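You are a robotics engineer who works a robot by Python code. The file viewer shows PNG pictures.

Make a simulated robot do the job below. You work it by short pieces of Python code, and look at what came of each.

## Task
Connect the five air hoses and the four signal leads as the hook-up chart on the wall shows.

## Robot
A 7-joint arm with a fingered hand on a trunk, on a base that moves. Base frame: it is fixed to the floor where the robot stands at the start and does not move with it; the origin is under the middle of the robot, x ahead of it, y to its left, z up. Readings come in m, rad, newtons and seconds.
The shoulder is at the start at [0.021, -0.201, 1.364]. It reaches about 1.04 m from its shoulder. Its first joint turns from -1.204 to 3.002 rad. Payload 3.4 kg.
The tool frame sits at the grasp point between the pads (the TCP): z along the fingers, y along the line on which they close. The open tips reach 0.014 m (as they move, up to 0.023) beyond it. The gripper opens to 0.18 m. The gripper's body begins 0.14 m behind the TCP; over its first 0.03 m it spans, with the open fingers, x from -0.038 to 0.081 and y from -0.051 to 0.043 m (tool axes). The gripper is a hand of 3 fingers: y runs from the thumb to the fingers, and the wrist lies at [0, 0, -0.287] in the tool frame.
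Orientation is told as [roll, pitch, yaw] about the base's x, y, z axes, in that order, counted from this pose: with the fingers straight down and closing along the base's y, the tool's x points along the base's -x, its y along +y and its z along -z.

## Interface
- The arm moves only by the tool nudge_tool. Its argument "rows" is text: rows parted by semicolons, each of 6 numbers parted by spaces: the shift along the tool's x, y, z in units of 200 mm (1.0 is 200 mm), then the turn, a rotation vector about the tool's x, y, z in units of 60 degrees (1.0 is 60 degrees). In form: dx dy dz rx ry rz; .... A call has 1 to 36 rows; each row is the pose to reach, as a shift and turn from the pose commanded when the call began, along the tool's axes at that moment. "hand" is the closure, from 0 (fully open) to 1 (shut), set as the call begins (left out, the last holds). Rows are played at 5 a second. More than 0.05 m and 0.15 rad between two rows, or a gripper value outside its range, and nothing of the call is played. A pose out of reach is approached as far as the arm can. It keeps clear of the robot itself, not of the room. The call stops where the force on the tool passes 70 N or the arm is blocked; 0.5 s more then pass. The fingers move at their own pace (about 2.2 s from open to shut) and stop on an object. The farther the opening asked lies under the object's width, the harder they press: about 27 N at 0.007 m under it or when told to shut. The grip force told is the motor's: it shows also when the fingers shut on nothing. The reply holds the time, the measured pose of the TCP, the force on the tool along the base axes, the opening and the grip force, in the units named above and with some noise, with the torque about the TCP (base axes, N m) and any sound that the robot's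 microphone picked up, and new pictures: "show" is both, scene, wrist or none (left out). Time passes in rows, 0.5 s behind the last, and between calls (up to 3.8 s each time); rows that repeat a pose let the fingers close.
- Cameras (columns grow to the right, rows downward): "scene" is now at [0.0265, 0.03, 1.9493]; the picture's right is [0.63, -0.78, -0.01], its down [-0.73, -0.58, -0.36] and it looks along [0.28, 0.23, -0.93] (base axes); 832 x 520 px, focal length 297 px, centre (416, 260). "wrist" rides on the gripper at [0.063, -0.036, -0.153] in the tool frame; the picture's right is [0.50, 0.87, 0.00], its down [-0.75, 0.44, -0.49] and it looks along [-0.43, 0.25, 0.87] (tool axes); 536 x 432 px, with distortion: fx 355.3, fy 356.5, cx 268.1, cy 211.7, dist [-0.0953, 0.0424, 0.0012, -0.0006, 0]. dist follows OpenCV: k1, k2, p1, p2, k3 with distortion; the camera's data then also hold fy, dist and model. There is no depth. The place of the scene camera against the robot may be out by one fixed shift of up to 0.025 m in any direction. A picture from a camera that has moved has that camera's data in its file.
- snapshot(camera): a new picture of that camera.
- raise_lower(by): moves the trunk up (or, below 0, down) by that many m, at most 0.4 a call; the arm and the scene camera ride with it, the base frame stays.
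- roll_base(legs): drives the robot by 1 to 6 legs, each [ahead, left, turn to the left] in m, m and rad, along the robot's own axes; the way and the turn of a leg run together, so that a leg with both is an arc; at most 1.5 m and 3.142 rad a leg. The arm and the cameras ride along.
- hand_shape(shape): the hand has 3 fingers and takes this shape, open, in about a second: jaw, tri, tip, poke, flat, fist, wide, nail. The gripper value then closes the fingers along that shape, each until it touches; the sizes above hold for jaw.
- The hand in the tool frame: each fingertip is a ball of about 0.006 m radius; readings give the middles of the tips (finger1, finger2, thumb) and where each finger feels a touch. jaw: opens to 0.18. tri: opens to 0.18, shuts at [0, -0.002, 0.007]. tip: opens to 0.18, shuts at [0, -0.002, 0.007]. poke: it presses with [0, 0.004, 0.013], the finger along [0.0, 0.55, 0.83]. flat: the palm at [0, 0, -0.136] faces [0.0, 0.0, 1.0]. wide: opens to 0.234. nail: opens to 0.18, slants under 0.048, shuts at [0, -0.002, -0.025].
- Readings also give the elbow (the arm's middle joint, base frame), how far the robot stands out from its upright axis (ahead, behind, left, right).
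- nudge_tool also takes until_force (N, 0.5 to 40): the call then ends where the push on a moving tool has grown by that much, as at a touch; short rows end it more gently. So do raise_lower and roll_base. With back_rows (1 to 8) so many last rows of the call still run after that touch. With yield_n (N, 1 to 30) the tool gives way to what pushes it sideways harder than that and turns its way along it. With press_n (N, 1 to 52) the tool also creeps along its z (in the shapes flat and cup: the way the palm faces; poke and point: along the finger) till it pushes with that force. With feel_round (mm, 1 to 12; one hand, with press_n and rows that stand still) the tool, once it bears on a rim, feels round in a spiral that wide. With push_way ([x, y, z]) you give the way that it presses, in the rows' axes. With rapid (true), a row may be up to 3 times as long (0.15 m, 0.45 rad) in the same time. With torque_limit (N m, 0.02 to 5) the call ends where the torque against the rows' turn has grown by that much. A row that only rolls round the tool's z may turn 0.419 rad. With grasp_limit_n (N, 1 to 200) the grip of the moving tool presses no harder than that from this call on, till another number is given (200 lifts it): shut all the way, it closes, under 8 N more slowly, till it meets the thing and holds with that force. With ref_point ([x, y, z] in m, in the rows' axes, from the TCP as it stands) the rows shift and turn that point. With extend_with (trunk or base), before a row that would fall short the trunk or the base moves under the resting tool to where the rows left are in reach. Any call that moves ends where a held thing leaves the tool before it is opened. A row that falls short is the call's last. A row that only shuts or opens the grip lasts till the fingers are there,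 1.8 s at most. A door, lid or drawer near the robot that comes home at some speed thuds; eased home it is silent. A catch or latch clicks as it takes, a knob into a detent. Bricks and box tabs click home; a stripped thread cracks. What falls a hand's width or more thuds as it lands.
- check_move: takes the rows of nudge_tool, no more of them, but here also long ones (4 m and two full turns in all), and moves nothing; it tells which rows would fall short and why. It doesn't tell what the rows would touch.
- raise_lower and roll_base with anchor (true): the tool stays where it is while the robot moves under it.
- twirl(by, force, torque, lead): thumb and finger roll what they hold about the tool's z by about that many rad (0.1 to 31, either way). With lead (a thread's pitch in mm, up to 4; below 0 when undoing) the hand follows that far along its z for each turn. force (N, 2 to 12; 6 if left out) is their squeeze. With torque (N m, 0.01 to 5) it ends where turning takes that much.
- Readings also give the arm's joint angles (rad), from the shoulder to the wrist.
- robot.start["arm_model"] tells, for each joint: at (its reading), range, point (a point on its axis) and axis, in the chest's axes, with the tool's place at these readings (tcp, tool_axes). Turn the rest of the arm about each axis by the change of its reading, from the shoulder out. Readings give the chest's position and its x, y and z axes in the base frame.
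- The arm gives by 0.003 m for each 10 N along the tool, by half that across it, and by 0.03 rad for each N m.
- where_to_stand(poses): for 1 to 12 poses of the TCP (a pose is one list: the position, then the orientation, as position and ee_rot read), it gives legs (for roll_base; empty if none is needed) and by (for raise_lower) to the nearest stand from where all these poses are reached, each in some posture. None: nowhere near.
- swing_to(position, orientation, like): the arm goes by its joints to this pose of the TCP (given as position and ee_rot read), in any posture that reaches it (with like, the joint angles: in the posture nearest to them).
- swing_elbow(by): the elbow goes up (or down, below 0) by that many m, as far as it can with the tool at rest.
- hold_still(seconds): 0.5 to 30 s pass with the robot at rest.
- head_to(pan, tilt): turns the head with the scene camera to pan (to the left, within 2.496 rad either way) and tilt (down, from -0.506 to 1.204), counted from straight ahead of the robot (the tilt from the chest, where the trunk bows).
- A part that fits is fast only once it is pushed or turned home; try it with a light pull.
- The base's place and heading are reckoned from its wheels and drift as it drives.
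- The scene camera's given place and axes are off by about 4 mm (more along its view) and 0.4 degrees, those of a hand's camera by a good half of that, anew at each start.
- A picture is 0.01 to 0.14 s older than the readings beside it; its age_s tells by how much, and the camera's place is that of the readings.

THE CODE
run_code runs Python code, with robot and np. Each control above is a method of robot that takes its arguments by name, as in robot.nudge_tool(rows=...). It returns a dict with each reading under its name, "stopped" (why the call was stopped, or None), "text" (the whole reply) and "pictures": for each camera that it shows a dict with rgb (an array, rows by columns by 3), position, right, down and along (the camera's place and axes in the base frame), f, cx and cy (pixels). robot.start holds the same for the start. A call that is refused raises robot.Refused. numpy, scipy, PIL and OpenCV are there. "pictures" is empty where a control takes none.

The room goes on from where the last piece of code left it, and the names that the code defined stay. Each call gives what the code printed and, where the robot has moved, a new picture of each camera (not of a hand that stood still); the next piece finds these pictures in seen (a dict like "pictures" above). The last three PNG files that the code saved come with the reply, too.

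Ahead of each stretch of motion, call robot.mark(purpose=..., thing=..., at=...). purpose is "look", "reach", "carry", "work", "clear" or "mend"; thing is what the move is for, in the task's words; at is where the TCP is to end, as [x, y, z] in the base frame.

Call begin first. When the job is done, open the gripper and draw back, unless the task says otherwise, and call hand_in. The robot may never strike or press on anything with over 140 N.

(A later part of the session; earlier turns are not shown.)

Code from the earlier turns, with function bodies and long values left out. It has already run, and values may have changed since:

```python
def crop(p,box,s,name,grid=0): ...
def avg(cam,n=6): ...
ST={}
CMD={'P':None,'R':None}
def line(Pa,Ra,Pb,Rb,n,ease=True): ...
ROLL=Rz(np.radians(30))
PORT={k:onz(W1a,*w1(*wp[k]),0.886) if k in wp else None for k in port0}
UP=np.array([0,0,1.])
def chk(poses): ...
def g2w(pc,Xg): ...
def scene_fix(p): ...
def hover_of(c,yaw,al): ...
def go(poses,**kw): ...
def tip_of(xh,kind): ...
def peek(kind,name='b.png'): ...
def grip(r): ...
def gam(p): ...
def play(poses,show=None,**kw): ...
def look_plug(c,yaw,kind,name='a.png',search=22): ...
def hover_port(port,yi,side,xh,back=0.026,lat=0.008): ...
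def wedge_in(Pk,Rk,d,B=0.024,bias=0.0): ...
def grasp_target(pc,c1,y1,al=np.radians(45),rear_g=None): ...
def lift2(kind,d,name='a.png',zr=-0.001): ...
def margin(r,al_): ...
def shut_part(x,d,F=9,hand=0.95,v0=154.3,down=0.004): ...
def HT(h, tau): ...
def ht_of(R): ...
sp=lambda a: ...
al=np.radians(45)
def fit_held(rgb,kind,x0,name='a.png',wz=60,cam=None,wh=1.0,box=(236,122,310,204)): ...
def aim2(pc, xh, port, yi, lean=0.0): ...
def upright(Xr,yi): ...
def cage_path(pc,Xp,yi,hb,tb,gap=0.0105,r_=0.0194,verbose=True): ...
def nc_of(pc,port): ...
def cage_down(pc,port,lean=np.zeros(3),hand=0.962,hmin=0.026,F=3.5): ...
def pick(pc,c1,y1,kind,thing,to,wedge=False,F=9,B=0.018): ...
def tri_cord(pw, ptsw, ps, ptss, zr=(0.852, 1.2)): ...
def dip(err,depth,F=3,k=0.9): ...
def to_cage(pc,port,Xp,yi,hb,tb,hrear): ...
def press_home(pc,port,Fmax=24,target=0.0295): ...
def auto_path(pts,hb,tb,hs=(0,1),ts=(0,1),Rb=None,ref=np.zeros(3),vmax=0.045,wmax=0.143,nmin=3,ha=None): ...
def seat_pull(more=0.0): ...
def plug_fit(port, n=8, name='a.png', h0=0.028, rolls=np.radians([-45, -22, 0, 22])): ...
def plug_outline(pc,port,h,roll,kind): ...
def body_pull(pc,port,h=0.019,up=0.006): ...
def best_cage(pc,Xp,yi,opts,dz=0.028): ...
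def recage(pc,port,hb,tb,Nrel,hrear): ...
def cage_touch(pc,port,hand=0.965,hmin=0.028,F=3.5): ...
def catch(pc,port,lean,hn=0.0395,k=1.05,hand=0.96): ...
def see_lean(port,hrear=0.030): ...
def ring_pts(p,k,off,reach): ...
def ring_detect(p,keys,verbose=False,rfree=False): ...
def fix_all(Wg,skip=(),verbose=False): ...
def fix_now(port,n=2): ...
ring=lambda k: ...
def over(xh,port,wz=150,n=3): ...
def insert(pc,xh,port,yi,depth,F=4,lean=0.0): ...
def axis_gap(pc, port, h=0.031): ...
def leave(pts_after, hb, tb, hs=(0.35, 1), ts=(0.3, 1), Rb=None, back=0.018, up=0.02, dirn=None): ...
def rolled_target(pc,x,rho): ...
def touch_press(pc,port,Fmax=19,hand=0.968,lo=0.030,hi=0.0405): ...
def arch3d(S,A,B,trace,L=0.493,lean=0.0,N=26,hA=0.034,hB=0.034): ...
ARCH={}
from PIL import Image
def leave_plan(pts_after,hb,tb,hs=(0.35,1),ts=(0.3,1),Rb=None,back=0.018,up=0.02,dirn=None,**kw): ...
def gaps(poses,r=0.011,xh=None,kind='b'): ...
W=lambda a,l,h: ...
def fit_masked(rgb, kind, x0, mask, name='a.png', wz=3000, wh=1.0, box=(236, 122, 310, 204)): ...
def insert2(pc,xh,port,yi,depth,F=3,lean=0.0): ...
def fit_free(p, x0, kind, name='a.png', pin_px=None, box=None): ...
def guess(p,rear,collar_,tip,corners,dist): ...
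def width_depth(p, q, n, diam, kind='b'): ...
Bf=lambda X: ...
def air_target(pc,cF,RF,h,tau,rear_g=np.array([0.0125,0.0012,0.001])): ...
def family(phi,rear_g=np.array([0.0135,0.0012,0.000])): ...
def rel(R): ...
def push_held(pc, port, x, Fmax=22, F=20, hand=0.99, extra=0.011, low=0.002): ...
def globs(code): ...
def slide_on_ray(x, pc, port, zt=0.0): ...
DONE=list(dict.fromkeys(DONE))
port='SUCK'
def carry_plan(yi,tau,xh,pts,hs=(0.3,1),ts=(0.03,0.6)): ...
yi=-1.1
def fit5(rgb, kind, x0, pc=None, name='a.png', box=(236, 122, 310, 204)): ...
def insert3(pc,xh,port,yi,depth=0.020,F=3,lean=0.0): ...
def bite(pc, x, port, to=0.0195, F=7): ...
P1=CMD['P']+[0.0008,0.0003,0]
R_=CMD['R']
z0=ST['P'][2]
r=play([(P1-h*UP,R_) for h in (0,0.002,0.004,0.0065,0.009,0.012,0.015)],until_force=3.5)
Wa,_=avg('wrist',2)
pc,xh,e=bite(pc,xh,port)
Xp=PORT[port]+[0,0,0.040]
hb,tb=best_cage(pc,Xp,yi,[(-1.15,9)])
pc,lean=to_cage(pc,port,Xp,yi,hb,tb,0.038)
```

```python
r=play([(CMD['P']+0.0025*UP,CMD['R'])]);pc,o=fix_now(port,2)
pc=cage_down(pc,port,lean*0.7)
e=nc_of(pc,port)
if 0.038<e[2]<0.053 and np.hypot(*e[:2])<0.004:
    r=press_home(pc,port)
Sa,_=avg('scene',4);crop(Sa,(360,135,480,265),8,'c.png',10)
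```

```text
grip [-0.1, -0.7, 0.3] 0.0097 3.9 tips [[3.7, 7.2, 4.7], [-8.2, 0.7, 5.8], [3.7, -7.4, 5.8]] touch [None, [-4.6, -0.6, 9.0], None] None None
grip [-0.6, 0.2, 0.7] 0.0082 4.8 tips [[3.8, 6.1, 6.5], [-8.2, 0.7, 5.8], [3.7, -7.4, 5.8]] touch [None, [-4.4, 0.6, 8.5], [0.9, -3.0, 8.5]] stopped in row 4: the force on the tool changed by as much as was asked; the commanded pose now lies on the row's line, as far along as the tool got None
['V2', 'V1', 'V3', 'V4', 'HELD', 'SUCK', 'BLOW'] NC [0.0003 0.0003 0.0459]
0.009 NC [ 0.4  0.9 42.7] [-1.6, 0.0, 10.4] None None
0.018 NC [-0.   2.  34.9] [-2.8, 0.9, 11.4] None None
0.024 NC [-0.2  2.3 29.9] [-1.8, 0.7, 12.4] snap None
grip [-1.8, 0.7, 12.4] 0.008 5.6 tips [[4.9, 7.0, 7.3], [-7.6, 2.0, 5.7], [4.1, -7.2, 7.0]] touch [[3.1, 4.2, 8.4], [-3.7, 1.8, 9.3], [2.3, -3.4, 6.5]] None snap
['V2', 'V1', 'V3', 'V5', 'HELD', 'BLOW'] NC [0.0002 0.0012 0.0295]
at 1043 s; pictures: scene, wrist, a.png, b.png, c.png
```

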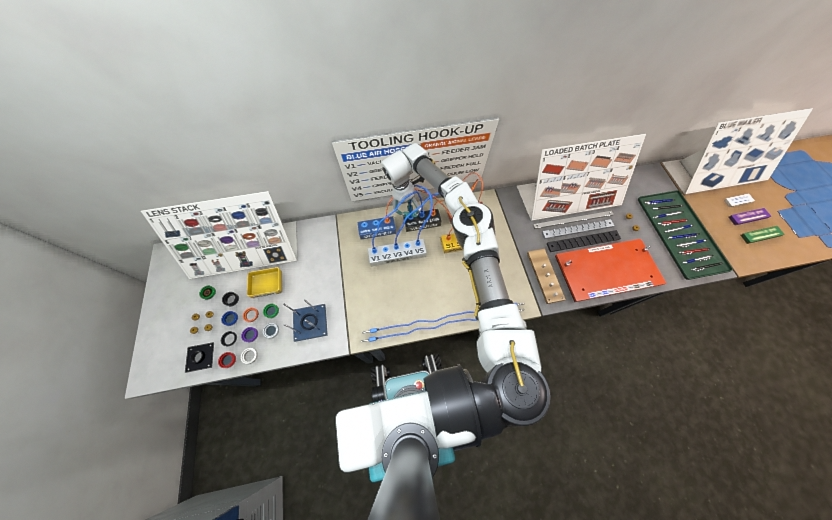

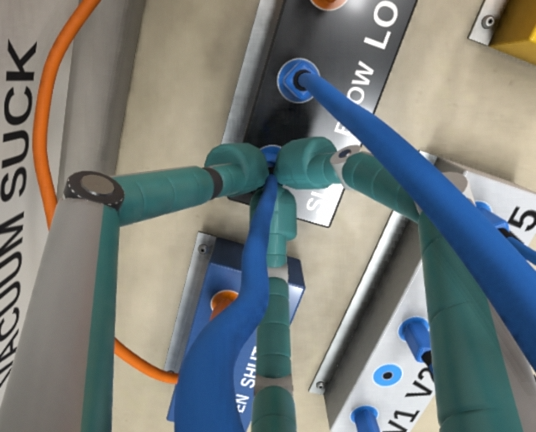

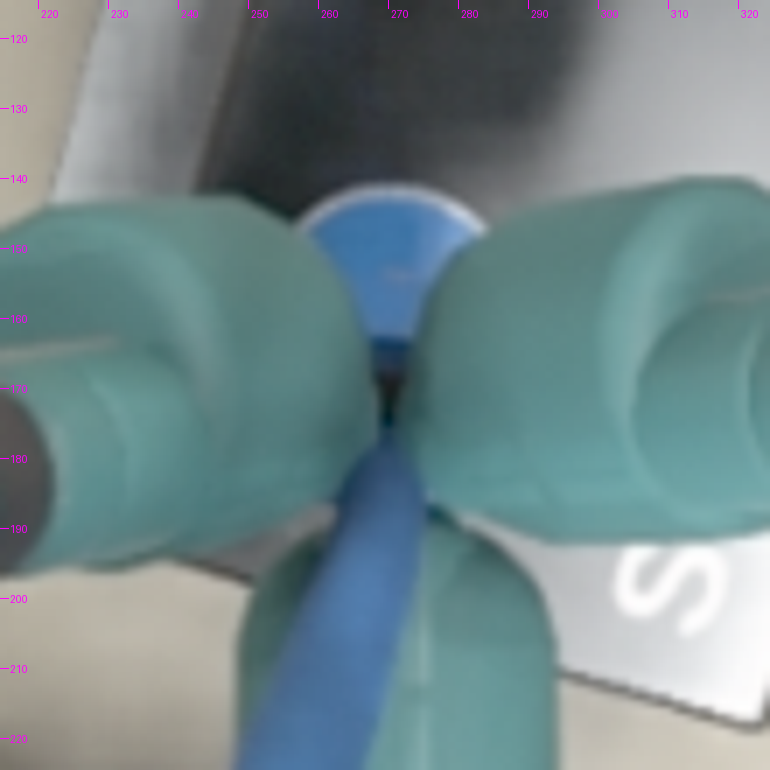

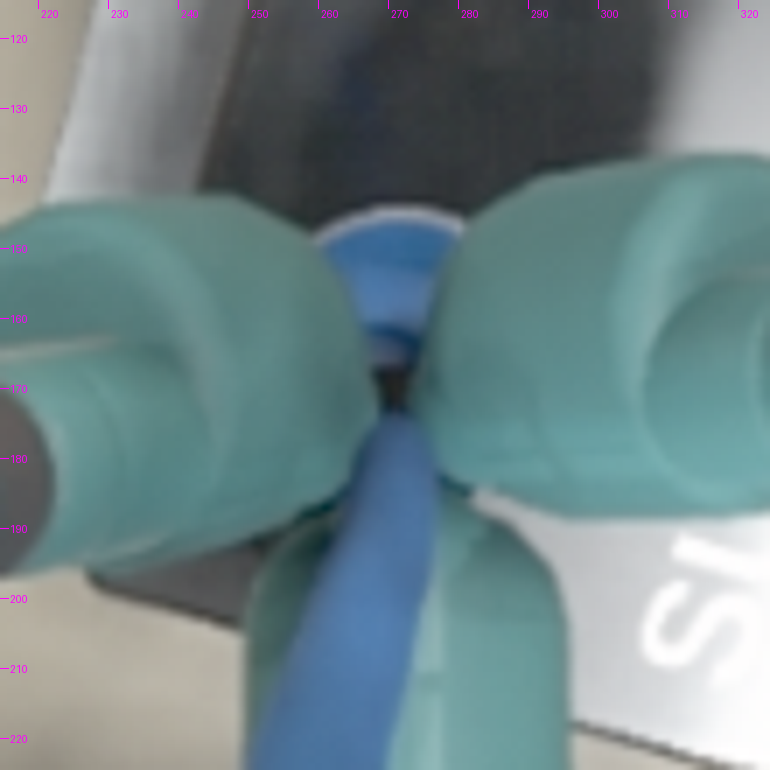

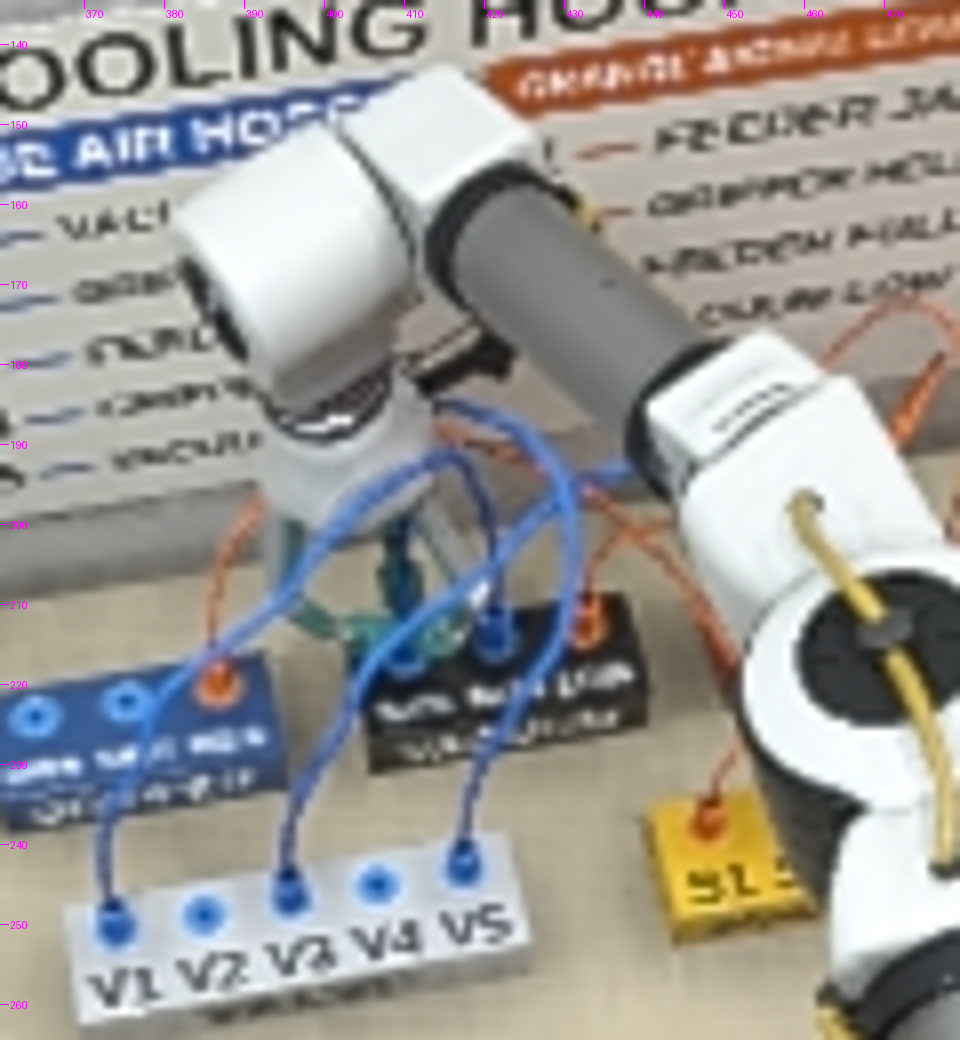

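```python
DONE.append('SUCK')
poses=leave_plan([W(4,128,100),W(14,160,160)],-1.15,np.radians(36),hs=(0,1),ts=(0.05,0.8),back=0.008,up=0.028,dirn=1.75)
print(len(poses),chk(poses));gaps(poses[1:],r=0.0194)
robot.mark(purpose='clear',thing='plug in SUCK',at=poses[-1][0].tolist())
play(poses[:1]);play(poses[:1],hand=0.87,grasp_limit_n=9)
r=go(poses[1:],until_force=4);grip(r);print(Bf(ST['P']))
Sa,_=avg('scene',3);crop(Sa,(345,135,480,265),7,'c.png',10)
```

```text
7 every row is in reach
(2,99,54) h-1.15 t11 | V3 f1 prox 41 | V1 palm -20 | S2 th mid 20 | S1 camera 131 | 11 f1 nose / SUCK collar
(2,109,76) h-1.15 t18 | V3 f1 prox 34 | V1 f1 prox -7 | S2 th thimble 23 | S1 f1 mid 149 | 31 f2 nose / SUCK collar
(3,127,99) h-1.15 t26 | V3 f1 mid 31 | V1 f1 prox -5 | S2 th thimble 19 | S1 f1 mid 174 | 35 th mid / wall
(7,143,124) h-1.15 t32 | V3 f1 mid 47 | V1 f1 prox -6 | S2 f2 thimble 23 | S1 f1 mid 197 | 34 th mid / wall
(11,154,146) h-1.15 t36 | V3 f1 mid 65 | V1 f1 mid 0 | S2 f2 thimble 34 | S1 f1 thimble 207 | 31 th mid / wall
(14,160,160) h-1.15 t36 | V3 f1 mid 75 | V1 f1 mid 10 | S2 f2 thimble 46 | S1 f1 thimble 211 | 29 th mid / wall
grip [0.6, 1.1, 0.2] 0.0229 0.1 tips [[9.5, 16.2, 6.6], [-18.5, -0.4, 6.7], [9.0, -15.9, 6.5]] touch [] None None
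[ 12. 163. 159.]
at 1051 s; pictures: scene, wrist, c.png
```

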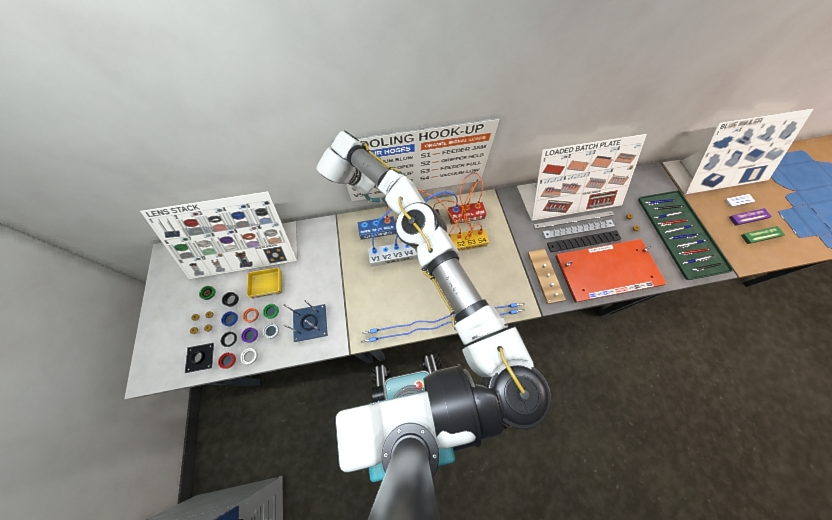

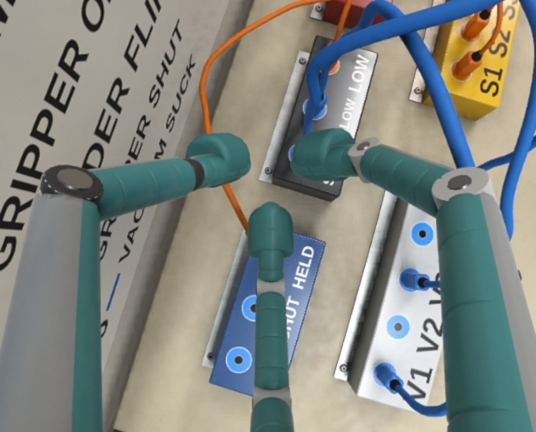

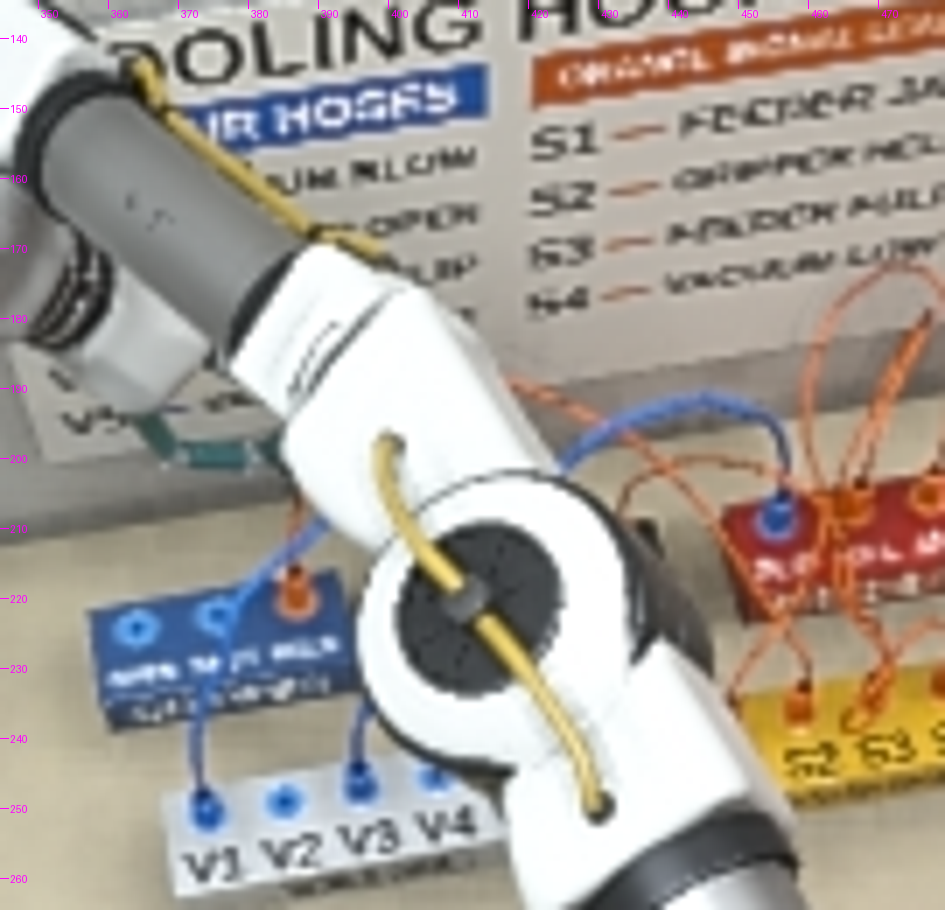

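```python
Wa,_=avg('wrist',3);pcL,o=fix_all(Wa,[]);Image.fromarray(gam(Wa)['rgb']).resize((1072,864),Image.LANCZOS).save('c.png')
c=np.array([0.4415,-0.1015,0.857]);yaw=-1.45
Pe,Re,Pk=hover_of(c,yaw,al);hb,tb=ht_of(Re);P0=CMD['P'].copy()
poses=auto_path([P0,W(5,185,235),W(-75,215,278),W(-220,170,255),W(-370,-40,150),Pe],hb,tb,hs=(0.15,0.92),ts=(0.15,1),Rb=Re)
print(len(poses),chk(poses));gaps(poses[:14:2],r=0.0194)
robot.mark(purpose='reach',thing='right plug of the fourth air hose',at=Pk.tolist())
r=go(poses,hand=0.86);grip(r)
pc,c1,y1=look_plug(c,yaw,'b',search=14)
Sa,_=avg('scene',6);Sclean=scene_fix(Sa);crop(Sa,(350,165,495,270),7,'b.png',10)
```

```text
Traceback (most recent call last):
  File "code421", line 5, in <module>
    print(len(poses),chk(poses));gaps(poses[:14:2],r=0.0194)
                     ~~~^^^^^^^
  File "code27", line 28, in chk
    t=robot.check_move(rows=rows_rel(CMD['P'],CMD['R'],poses))['text'].split('\n')[0];return t
      ~~~~~~~~~~~~~~~~^^^^^^^^^^^^^^^^^^^^^^^^^^^^^^^^^^^^^^^^
Refused: the rows must be a list of 1 to 36 entries
at 1051 s; pictures: c.png
```

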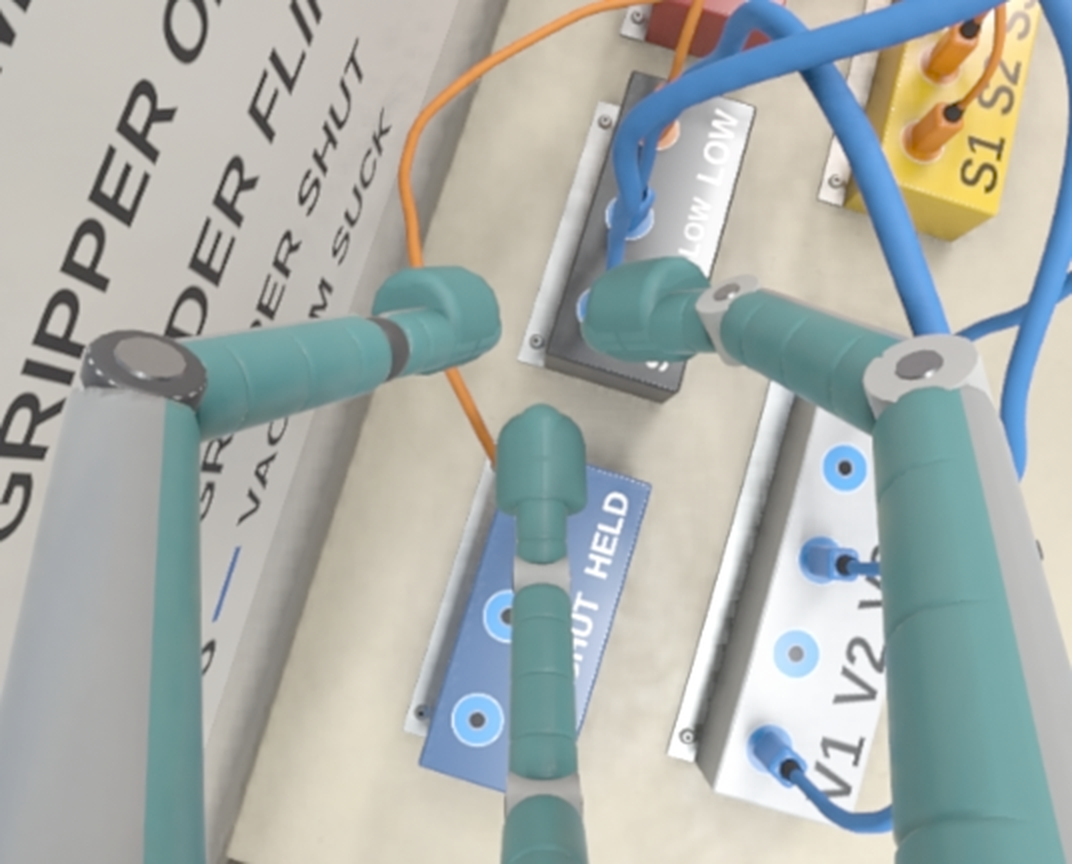

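```python
poses=auto_path([P0,W(5,185,235),W(-75,215,278),W(-220,170,255),W(-370,-40,150),Pe],hb,tb,hs=(0.05,1),ts=(0.1,1),Rb=Re,wmax=0.147)
print(len(poses),chk(poses));gaps(poses[:14:2],r=0.0194)
robot.mark(purpose='reach',thing='right plug of the fourth air hose',at=Pk.tolist())
r=go(poses,hand=0.86);grip(r)
pc,c1,y1=look_plug(c,yaw,'b',search=14)
Sa,_=avg('scene',6);Sclean=scene_fix(Sa);crop(Sa,(350,165,495,270),7,'b.png',10)
```

```text
31 every row is in reach
(14,163,171) h-1.15 t36 | V3 f1 thimble 80 | V1 f1 mid 16 | S2 f2 thimble 56 | S1 f1 thimble 214 | 28 th mid / wall
(14,172,202) h-1.09 t36 | V3 f1 thimble 94 | V1 f1 thimble 29 | S2 f2 thimble 88 | S1 f1 thimble 222 | 30 th mid / wall
(2,186,238) h-0.96 t33 | V3 f1 thimble 110 | V1 f1 thimble 43 | S2 f2 thimble 129 | S1 f1 thimble 235 | 45 th mid / wall
(-35,205,267) h-0.80 t29 | V3 f1 thimble 120 | V1 f1 thimble 57 | S2 f2 nose 174 | S1 f1 thimble 254 | 86 th mid / wall
(-94,216,279) h-0.60 t23 | V3 f1 thimble 125 | V1 f1 nose 75 | S2 th nose 211 | S1 f1 thimble 268 | 148 th mid / wall
(-157,203,274) h-0.38 t17 | V3 f1 thimble 127 | V1 th thimble 92 | S2 th thimble 241 | S1 f1 thimble 267 | 214 th mid / wall
(-217,171,255) h-0.14 t10 | V3 f1 thimble 137 | V1 th thimble 122 | S2 th thimble 271 | S1 f1 thimble 255 | 219 th nose / V3 collar
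grip [1.0, -0.1, 0.4] 0.0242 0.0 tips [[10.2, 15.3, 7.4], [-18.5, -0.4, 6.7], [8.9, -16.1, 7.6]] touch [] None None
plug [ 0.4357 -0.1042  0.8555] -1.515 res 0.13 61 ports []
at 1059 s; pictures: scene, wrist, a.png, b.png
```

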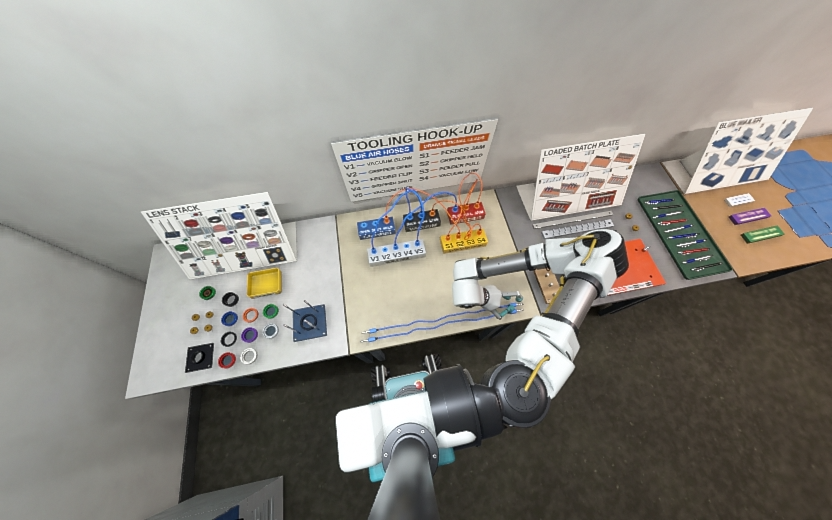

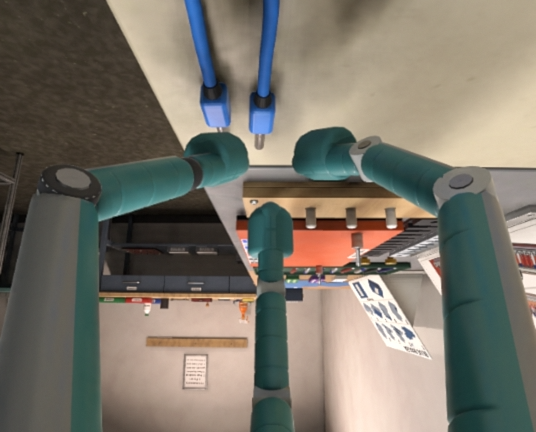

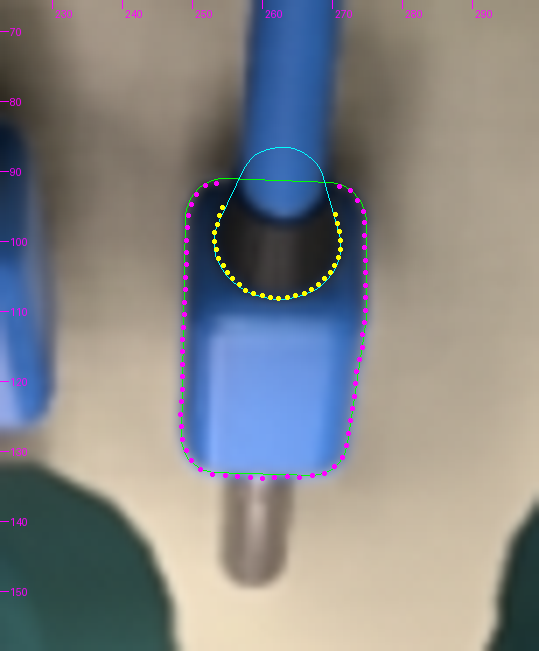

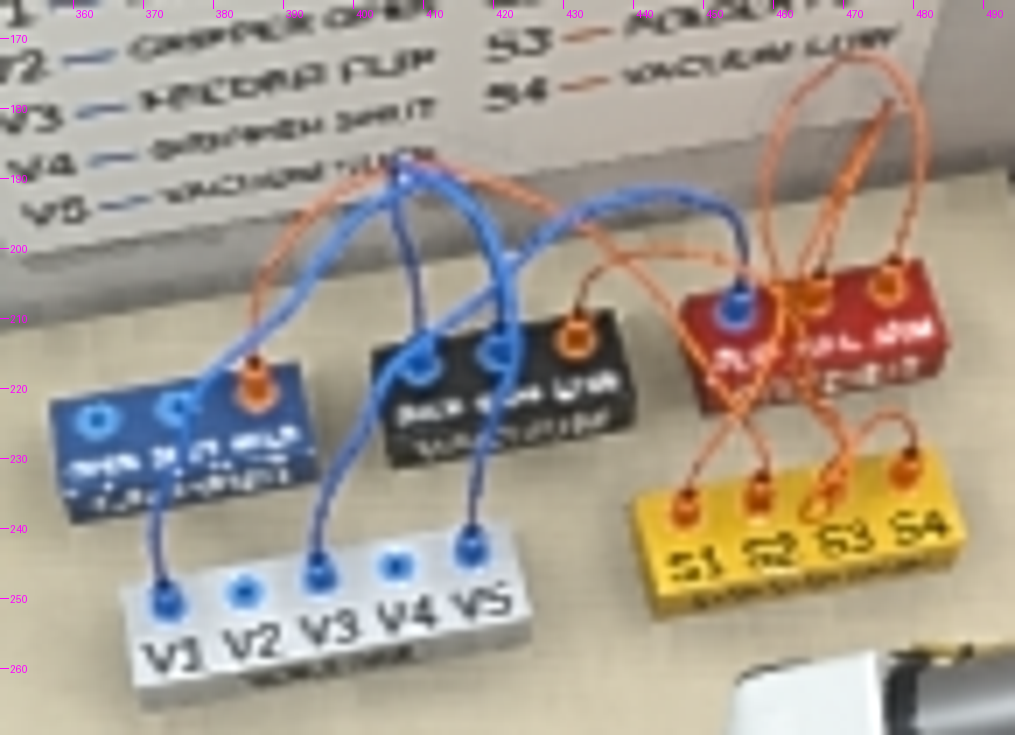

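```python
Pk,Rk,d=grasp_target(pc,c1,y1);lat=(Rk@ROLL.T)[:,1]
robot.mark(purpose='reach',thing='right plug of the fourth air hose',at=Pk.tolist())
r,ok=wedge_in(Pk+0.003*lat,Rk,d,B=0.026,bias=0.003)
x=peek('b','b.png')
```

```text
stop stopped in row 11: of 11 off [-0.0032  0.0009 -0.0002] [None, None, [0.0037, -0.0198, 0.0139]] True
before shut: rear [ 0.0141 -0.0007  0.0039] [45.2  1.1 -0.4] 0.08 119 30
at 1063 s; pictures: scene, wrist, b.png
```

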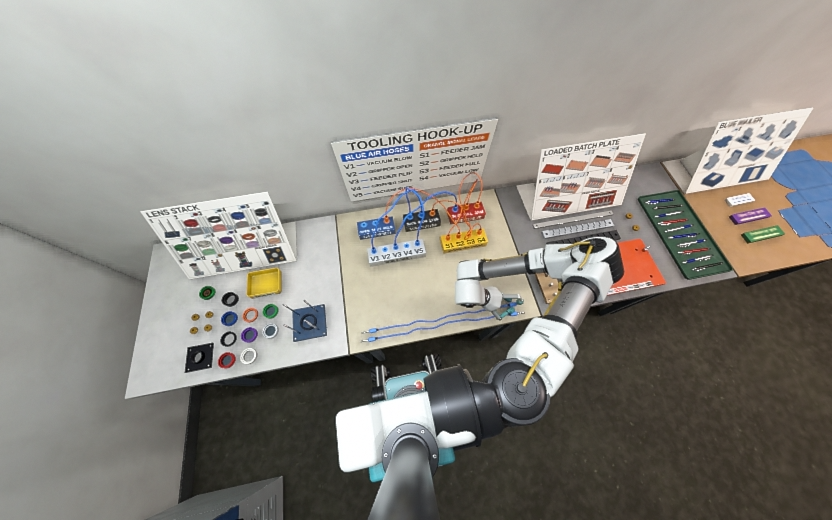

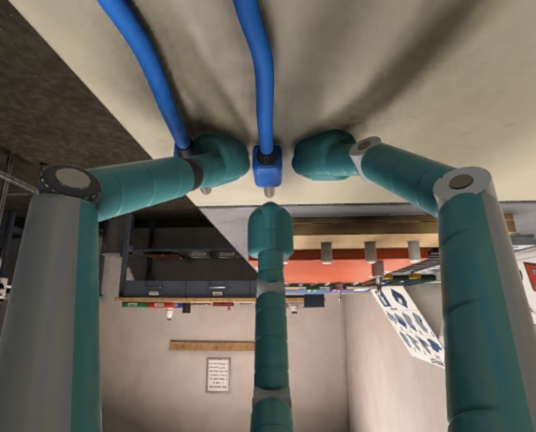

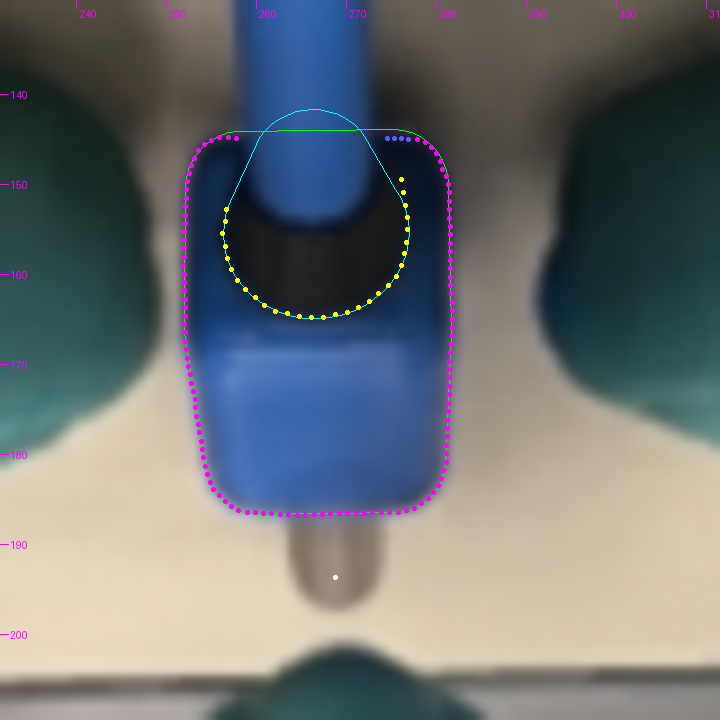

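```python
r=shut_part(x,d,F=12);m_=margin(r,np.radians(43))
assert m_ is not None and m_>=3
port='V4'
robot.mark(purpose='carry',thing='fourth air hose to V4',at=list(PORT[port]+0.03*UP))
xh,Wb=lift2('b',d,None);print('margin',margin(ST['r'],xh[3]))
xh=fit_held(Wb['rgb'],'b',xh,'a.png',wz=150)
```

```text
shift [-0.0018 -0.0013 -0.    ]
grip [-0.2, -1.0, 4.5] 0.0165 12.3 tips [[4.3, 11.5, 5.9], [-8.6, 0.0, 4.2], [5.8, -10.1, 5.9]] touch [[5.3, 8.2, 6.0], [-6.9, -0.6, 12.0], [4.7, -5.9, 6.1]] None None
margin 4.6
grip [0.1, 0.5, -0.1] 0.0162 8.4 tips [[6.0, 11.1, 7.0], [-5.5, -0.4, 3.8], [6.2, -11.5, 5.5]] touch [[5.8, 6.8, 6.5], [-3.4, -1.9, 8.8], [5.7, -7.2, 5.8]] None None
held [ 0.0134  0.001  -0.0011] [37.3  0.7 -0.7] [-0.0205  0.0017  0.0434] [np.float64(0.23621852988807746), 30, 28]
margin 5.6
rear [ 0.0138  0.001  -0.0024] [36.7  0.9 -1. ] tip [-0.0196  0.0019  0.0425] res [0.66, 0.2, 0.16] 30 40 10
at 1066 s; pictures: scene, wrist, a.png
```

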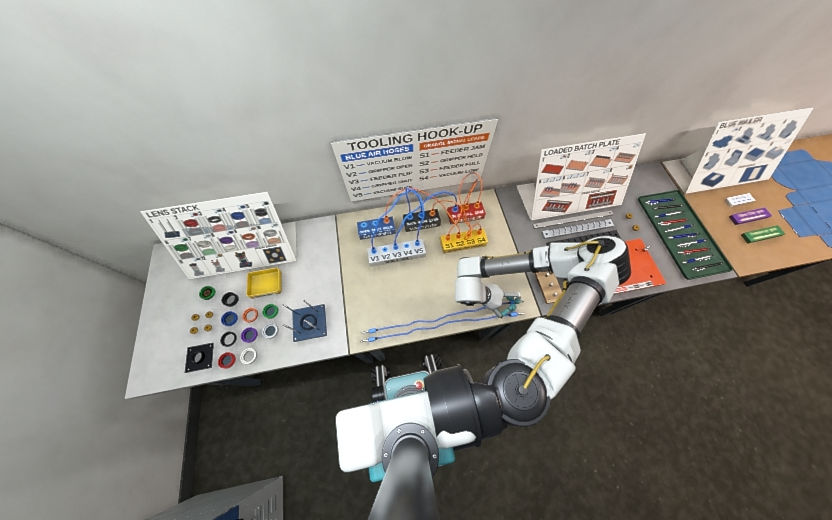

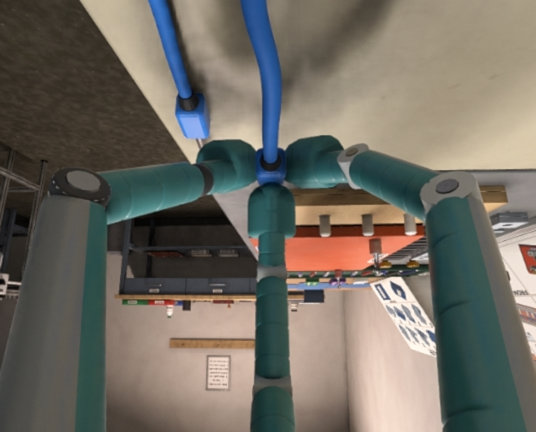

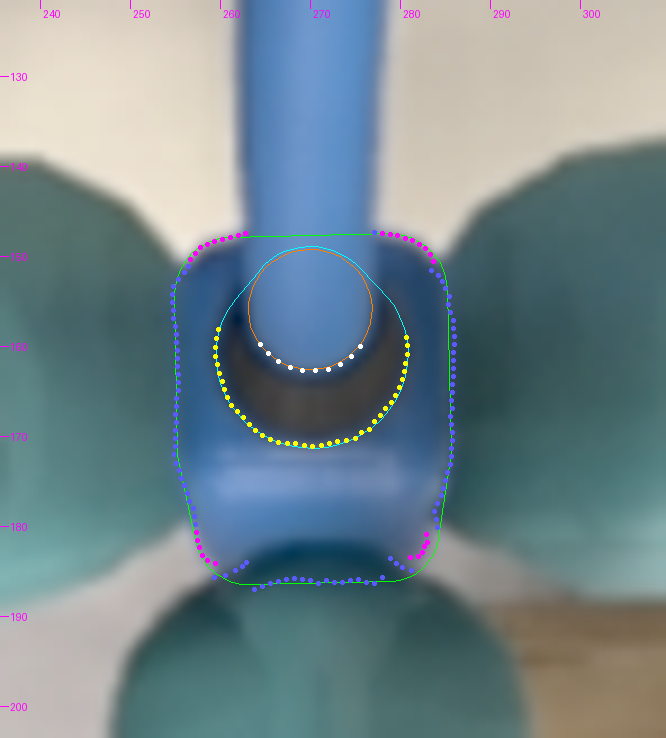

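```python
tr5=[(416,238),(416.5,231),(419,222),(421.5,214),(421,206),(418,198),(413,192),(408,188.5),(405,187.5),(404.7,192),(406,199),(408,206),(408.5,212)]
T=tri_cord(pcL,[(308,125),(313,80),(325,52),(360,36),(410,24),(470,5),(527,10),(533,60),(524,130),(508,200),(507,235)],Sclean,tr5)
print([(tuple(Bf(t_[:3]).astype(int).tolist()),round(float(t_[3]),1)) for t_ in T])
X,cost=arch3d(Sclean,'V5','SUCK',tr5);print(round(cost,1),[tuple(Bf(x_).astype(int).tolist()) for x_ in X[2::2]]);ARCH['V5']=X
ARCH.pop('S1',None)
for yi in (0.0,0.3,0.6):
    Ph,Rh,Pin=hover_port(port,yi,1,xh,back=0.016,lat=0)
    Rc=HT(yi,np.radians(8));gaps([(Ph,Rh),(Pin+0.015*UP,Rh),(PORT[port]+0.04*UP,Rc)],xh=None)
```

```text
[((2, 102, 93), 0.1), ((7, 109, 169), 0.1), ((5, 107, 191), 0.0), ((-10, 70, 154), 0.0), ((-19, 107, 222), 0.0), ((-30, 108, 236), 0.0), ((-67, 70, 201), 0.1), ((-92, 67, 172), 0.1), ((-83, 112, 189), 0.1), ((-151, 107, 83), 2.7), ((-156, 131, 83), 9.3)]
61.3 [(-125, 91, 72), (-122, 87, 109), (-122, 81, 147), (-118, 73, 183), (-102, 71, 217), (-73, 80, 239), (-40, 97, 236), (-11, 106, 214), (9, 108, 182), (18, 107, 145), (17, 104, 107), (9, 100, 71), (0, 96, 34)]
(-159,138,61) h-0.00 t36 | V3 th thimble 21 | V1 th mid 70 | S2 th thimble 147 | V5 f1 thimble 30 | 30 th thimble / V3 collar
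(-139,136,30) h-0.00 t36 | V3 th mid 8 | V1 th mid 64 | S2 th thimble 126 | V5 f1 thimble 14 | 10 f2 thimble / block
(-129,134,40) h0.00 t8 | V3 th mid 1 | V1 camera 14 | S2 th mid 112 | V5 f1 prox -9 | 14 f1 thimble / V5 collar
(-159,130,61) h0.30 t36 | V3 th thimble 30 | V1 th mid 91 | S2 th thimble 153 | V5 f1 thimble 21 | 30 f1 thimble / V5 collar
(-139,133,30) h0.30 t36 | V3 th thimble 14 | V1 th mid 79 | S2 th thimble 130 | V5 f1 mid 7 | 10 f2 thimble / block
(-129,134,40) h0.30 t8 | V3 th mid -9 | V1 camera 6 | S2 th thimble 118 | V5 f1 prox 3 | 13 th thimble / V3 collar
(-156,121,61) h0.60 t36 | V3 th thimble 37 | V1 th mid 110 | S2 f1 mid 146 | V5 f1 thimble 11 | 25 f1 thimble / V5 collar
(-138,130,30) h0.60 t36 | V3 th thimble 20 | V1 th mid 95 | S2 f1 thimble 133 | V5 f1 mid -4 | 10 f2 thimble / block
(-129,134,40) h0.60 t8 | V3 th mid 0 | V1 camera 2 | S2 f1 thimble 122 | V5 palm 13 | 13 th thimble / V3 collar
at 1066 s; pictures: none, as the robot has not moved
```

```python
yi=0.3
x=xh.copy();x[3]=np.radians(40)
Ph,Rh,Pin=hover_port(port,yi,1,x,back=0.014,lat=0);hb,tb=ht_of(Rh);P0=CMD['P'].copy()
poses=auto_path([P0,[0.48,-0.085,0.945],[0.545,-0.025,0.975],[0.60,0.15,0.975],Ph+[-0.028,-0.022,0.008],Ph],hb,tb,hs=(0.05,0.75),ts=(0.0,0.6),Rb=Rh)
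print(len(poses),chk(poses));gaps(poses[-9::2],xh=xh)
robot.mark(purpose='carry',thing='fourth air hose to V4',at=Pin.tolist())
r=go(poses);grip(r)
Wa,_=avg('wrist',3);pc,o=fix_all(Wa,[port]);xh1=fit5(Wa['rgb'],'b',x,pc);print(list(o),g2w(pc,tip_of(xh1,'b'))-PORT[port],margin(r,xh1[3]))
```

```text
29 every row is in reach
(-227,55,79) h0.32 t40 | V3 th thimble 130 | V1 th mid 190 | S2 f1 thimble 144 | V5 plug 84 | 82 f2 nose / block
(-209,87,75) h0.30 t40 | V3 th thimble 96 | V1 th mid 159 | S2 f1 thimble 157 | V5 plug 60 | 67 f2 nose / block
(-190,109,70) h0.30 t40 | V3 th thimble 67 | V1 th mid 131 | S2 f1 mid 160 | V5 f1 thimble 43 | 50 f1 thimble / V5 collar
(-170,122,65) h0.30 t40 | V3 th thimble 44 | V1 th mid 108 | S2 f1 mid 159 | V5 f1 thimble 28 | 35 f1 thimble / V5 collar
(-156,130,61) h0.30 t40 | V3 th thimble 28 | V1 th mid 92 | S2 th thimble 150 | V5 f1 thimble 20 | 29 f1 thimble / V5 collar
grip [-0.2, -0.6, -1.0] 0.0155 8.4 tips [[5.9, 10.7, 6.0], [-6.9, -0.4, 4.8], [6.2, -11.5, 5.5]] touch [[4.7, 6.5, 6.7], [-4.5, 1.4, 10.1], [7.0, -7.3, 5.6]] None None
rear [ 0.0161  0.0002 -0.0024] [43.1  3.6  7.3] tip [-0.0221  0.0037  0.0384] res [0.59, 0.31, 0.31] 24 44 10
['V2', 'V1', 'BLOW', 'LOW'] [-0.0202 -0.006   0.0148] 4.9
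at 1073 s; pictures: scene, wrist, a.png
```

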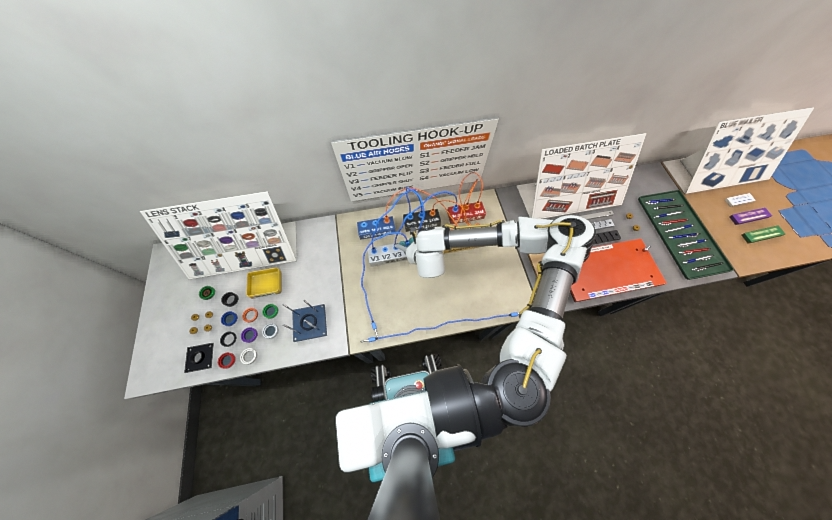

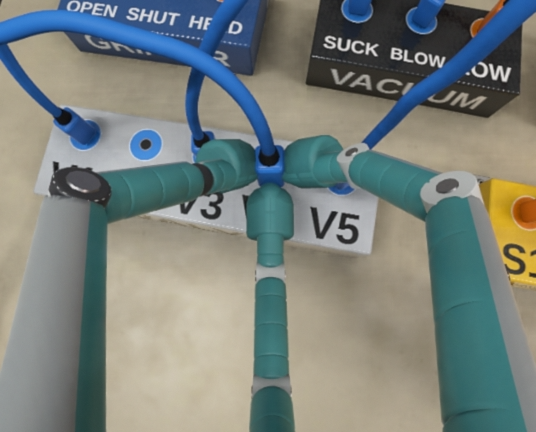

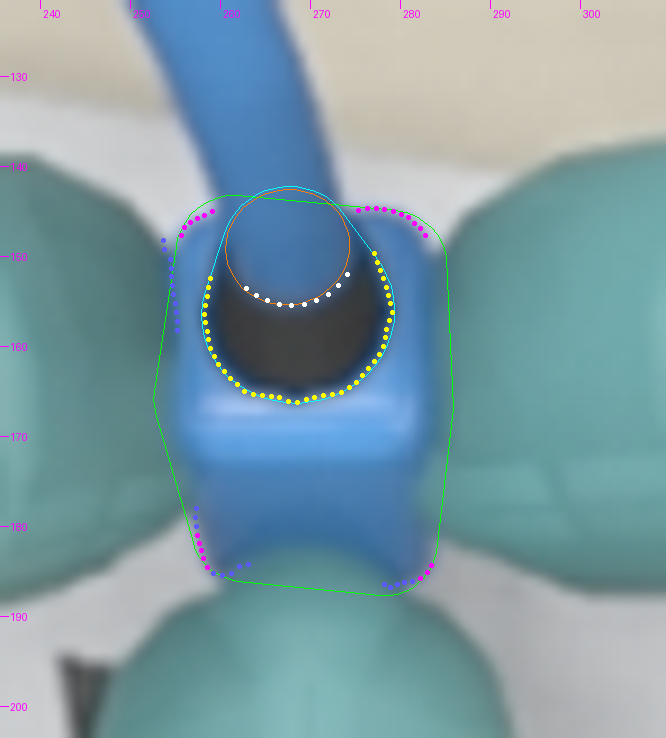

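```python
x=xh1.copy();x[5]=0;x[2]=0.001;x[0]=0.0148
xh1=fit_held(Wa['rgb'],'b',x,'c.png',wz=150);print(g2w(pc,tip_of(xh1,'b'))-PORT[port])
if -0.004<xh1[2]<0.006 and abs(xh1[3]-np.radians(43))<0.1:
    pc,xh,e=insert3(pc,xh1,port,yi)
```

```text
rear [0.0142 0.0002 0.0023] [43.9  3.3  1.3] tip [-0.0246  0.0035  0.0426] res [0.11, 0.19, 0.25] 25 44 10
[-0.0195 -0.0055  0.01  ]
grip [-0.2, -0.4, -0.6] 0.0155 8.5 tips [[5.9, 10.7, 6.0], [-6.9, -0.4, 4.8], [6.2, -11.5, 5.5]] touch [[5.6, 6.3, 6.6], [-3.0, -0.0, 10.6], [6.5, -7.3, 5.5]] None None
rear [0.0141 0.0002 0.0023] [43.6  3.5  1.4] tip [-0.0244  0.0037  0.0428] res [0.19, 0.16, 0.32] 21 44 10
['OPEN', 'SHUT', 'V1', 'V2', 'V3', 'V5', 'HELD', 'SUCK', 'BLOW', 'LOW'] err [0.0005 0.0004 0.0054]
grip [-1.7, -0.3, 1.5] 0.0144 10.8 tips [[5.1, 11.0, 6.4], [-3.6, 0.3, 3.2], [5.7, -10.3, 6.1]] touch [[5.5, 7.5, 7.3], [-1.6, 1.2, 9.4], [5.8, -7.1, 6.5]] stopped in row 7: the force on the tool changed by as much as was asked; the commanded pose now lies on the row's line, as far along as the tool got None
depth 0.0066 lat [-0.0022  0.0002]
rear [0.0142 0.0013 0.0023] [38.8  3.1  0.3] tip [-0.0209  0.0044  0.0459] res [0.24, 0.14, 0.51] 23 42 10
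tip [ 0.0047  0.0007 -0.0049] rear [ 0.     -0.0012  0.0508]
at 1076 s; pictures: scene, wrist, c.png, a.png, b.png
```

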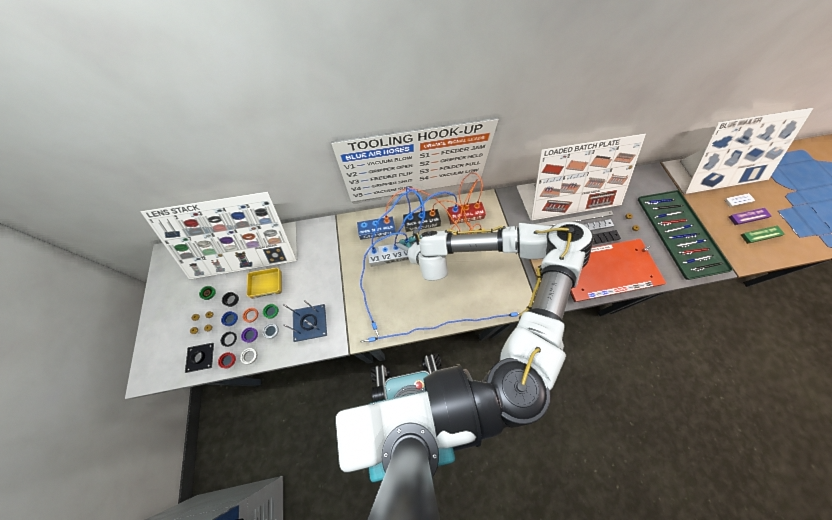

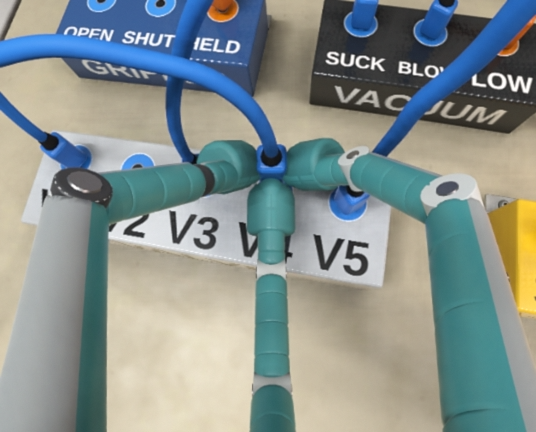

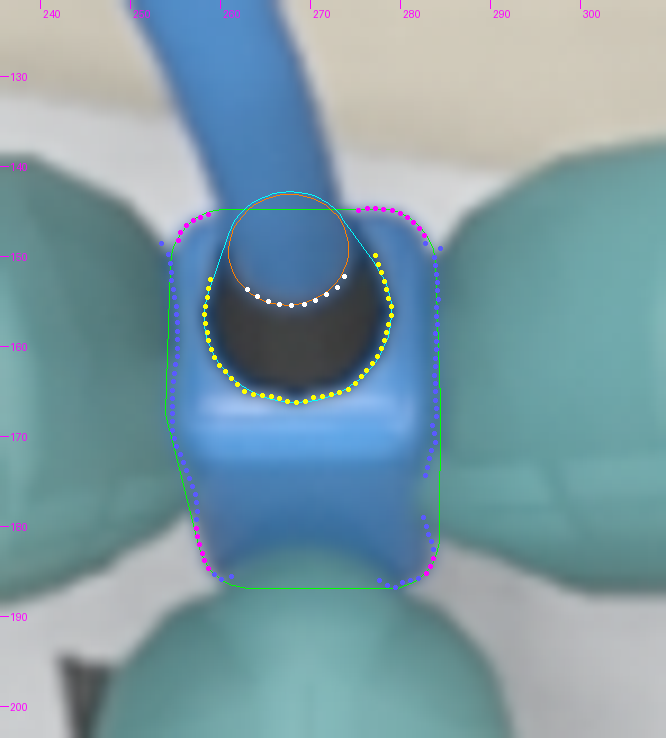

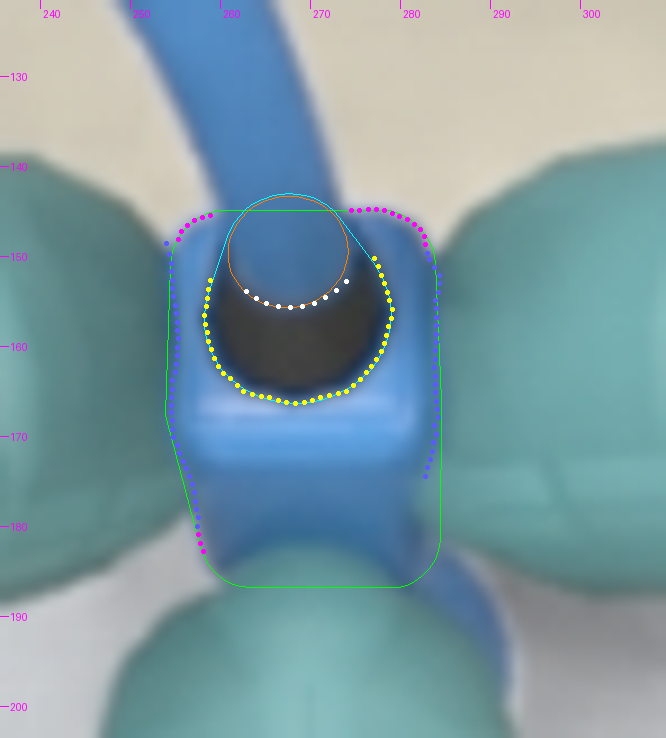

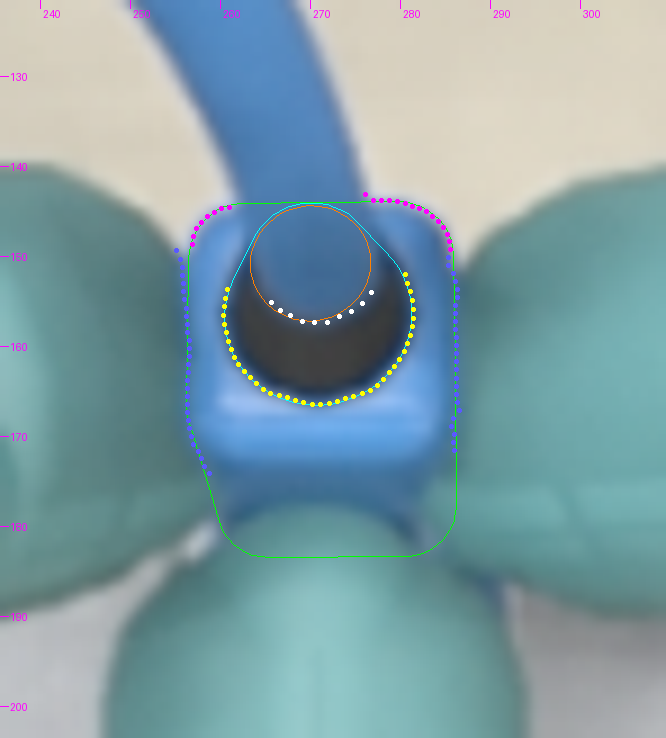

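```python
x=fit_held(pc['rgb'],'b',xh,None,wz=100)
x=slide_on_ray(xh,pc,port,-0.002);print(x[:3],g2w(pc,tip_of(x,'b'))-PORT[port])
Pm,Rm=aim2(pc,x,port,yi);P0=CMD['P'].copy()
poses=line(P0,CMD['R'],Pm-0.0005*UP,Rm,3,False)+[(Pm-h*UP,Rm) for h in (0.003,0.006,0.009,0.012,0.015,0.018)]
print(Pm-P0)
r=play(poses,until_force=3.5)
if r['stopped']: CMD['P'],CMD['R']=np.r_[Pm[:2],ST['P'][2]],Rm
grip(r);print(Pm[2]-ST['P'][2])
Wa,_=avg('wrist',2);pc,o=fix_all(Wa,[port]);xh=fit5(Wa['rgb'],'b',x,pc,'b.png');e=g2w(pc,tip_of(xh,'b'))-PORT[port];print(e,g2w(pc,xh[:3])-PORT[port])
```

```text
rear [0.0146 0.0013 0.0012] [39.2  1.4 -1.6] tip [-0.0208  0.0027  0.0446] res [0.24, 0.17, 0.19] 23 42 10
[ 0.0153  0.0013 -0.0007] [ 0.0035  0.0002 -0.002 ]
[0.0003 0.0013 0.0032]
grip [-1.0, -0.7, 1.4] 0.0122 11.6 tips [[4.3, 11.8, 7.4], [-2.3, -0.8, 4.3], [5.9, -8.7, 5.5]] touch [[4.9, 8.4, 6.5], [0.3, 2.3, 10.1], [6.0, -5.6, 6.0]] stopped in row 6: the force on the tool changed by as much as was asked; the commanded pose now lies on the row's line, as far along as the tool got None
0.002684487470551944
rear [ 0.0147  0.0019 -0.0007] [35.1  1.2 -0.2] tip [-0.0175  0.0031  0.0452] res [0.42, 0.22, 0.24] 22 40 9
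[ 0.0018  0.0012 -0.0032] [-0.001  -0.0016  0.0527]
at 1078 s; pictures: scene, wrist, b.png
```

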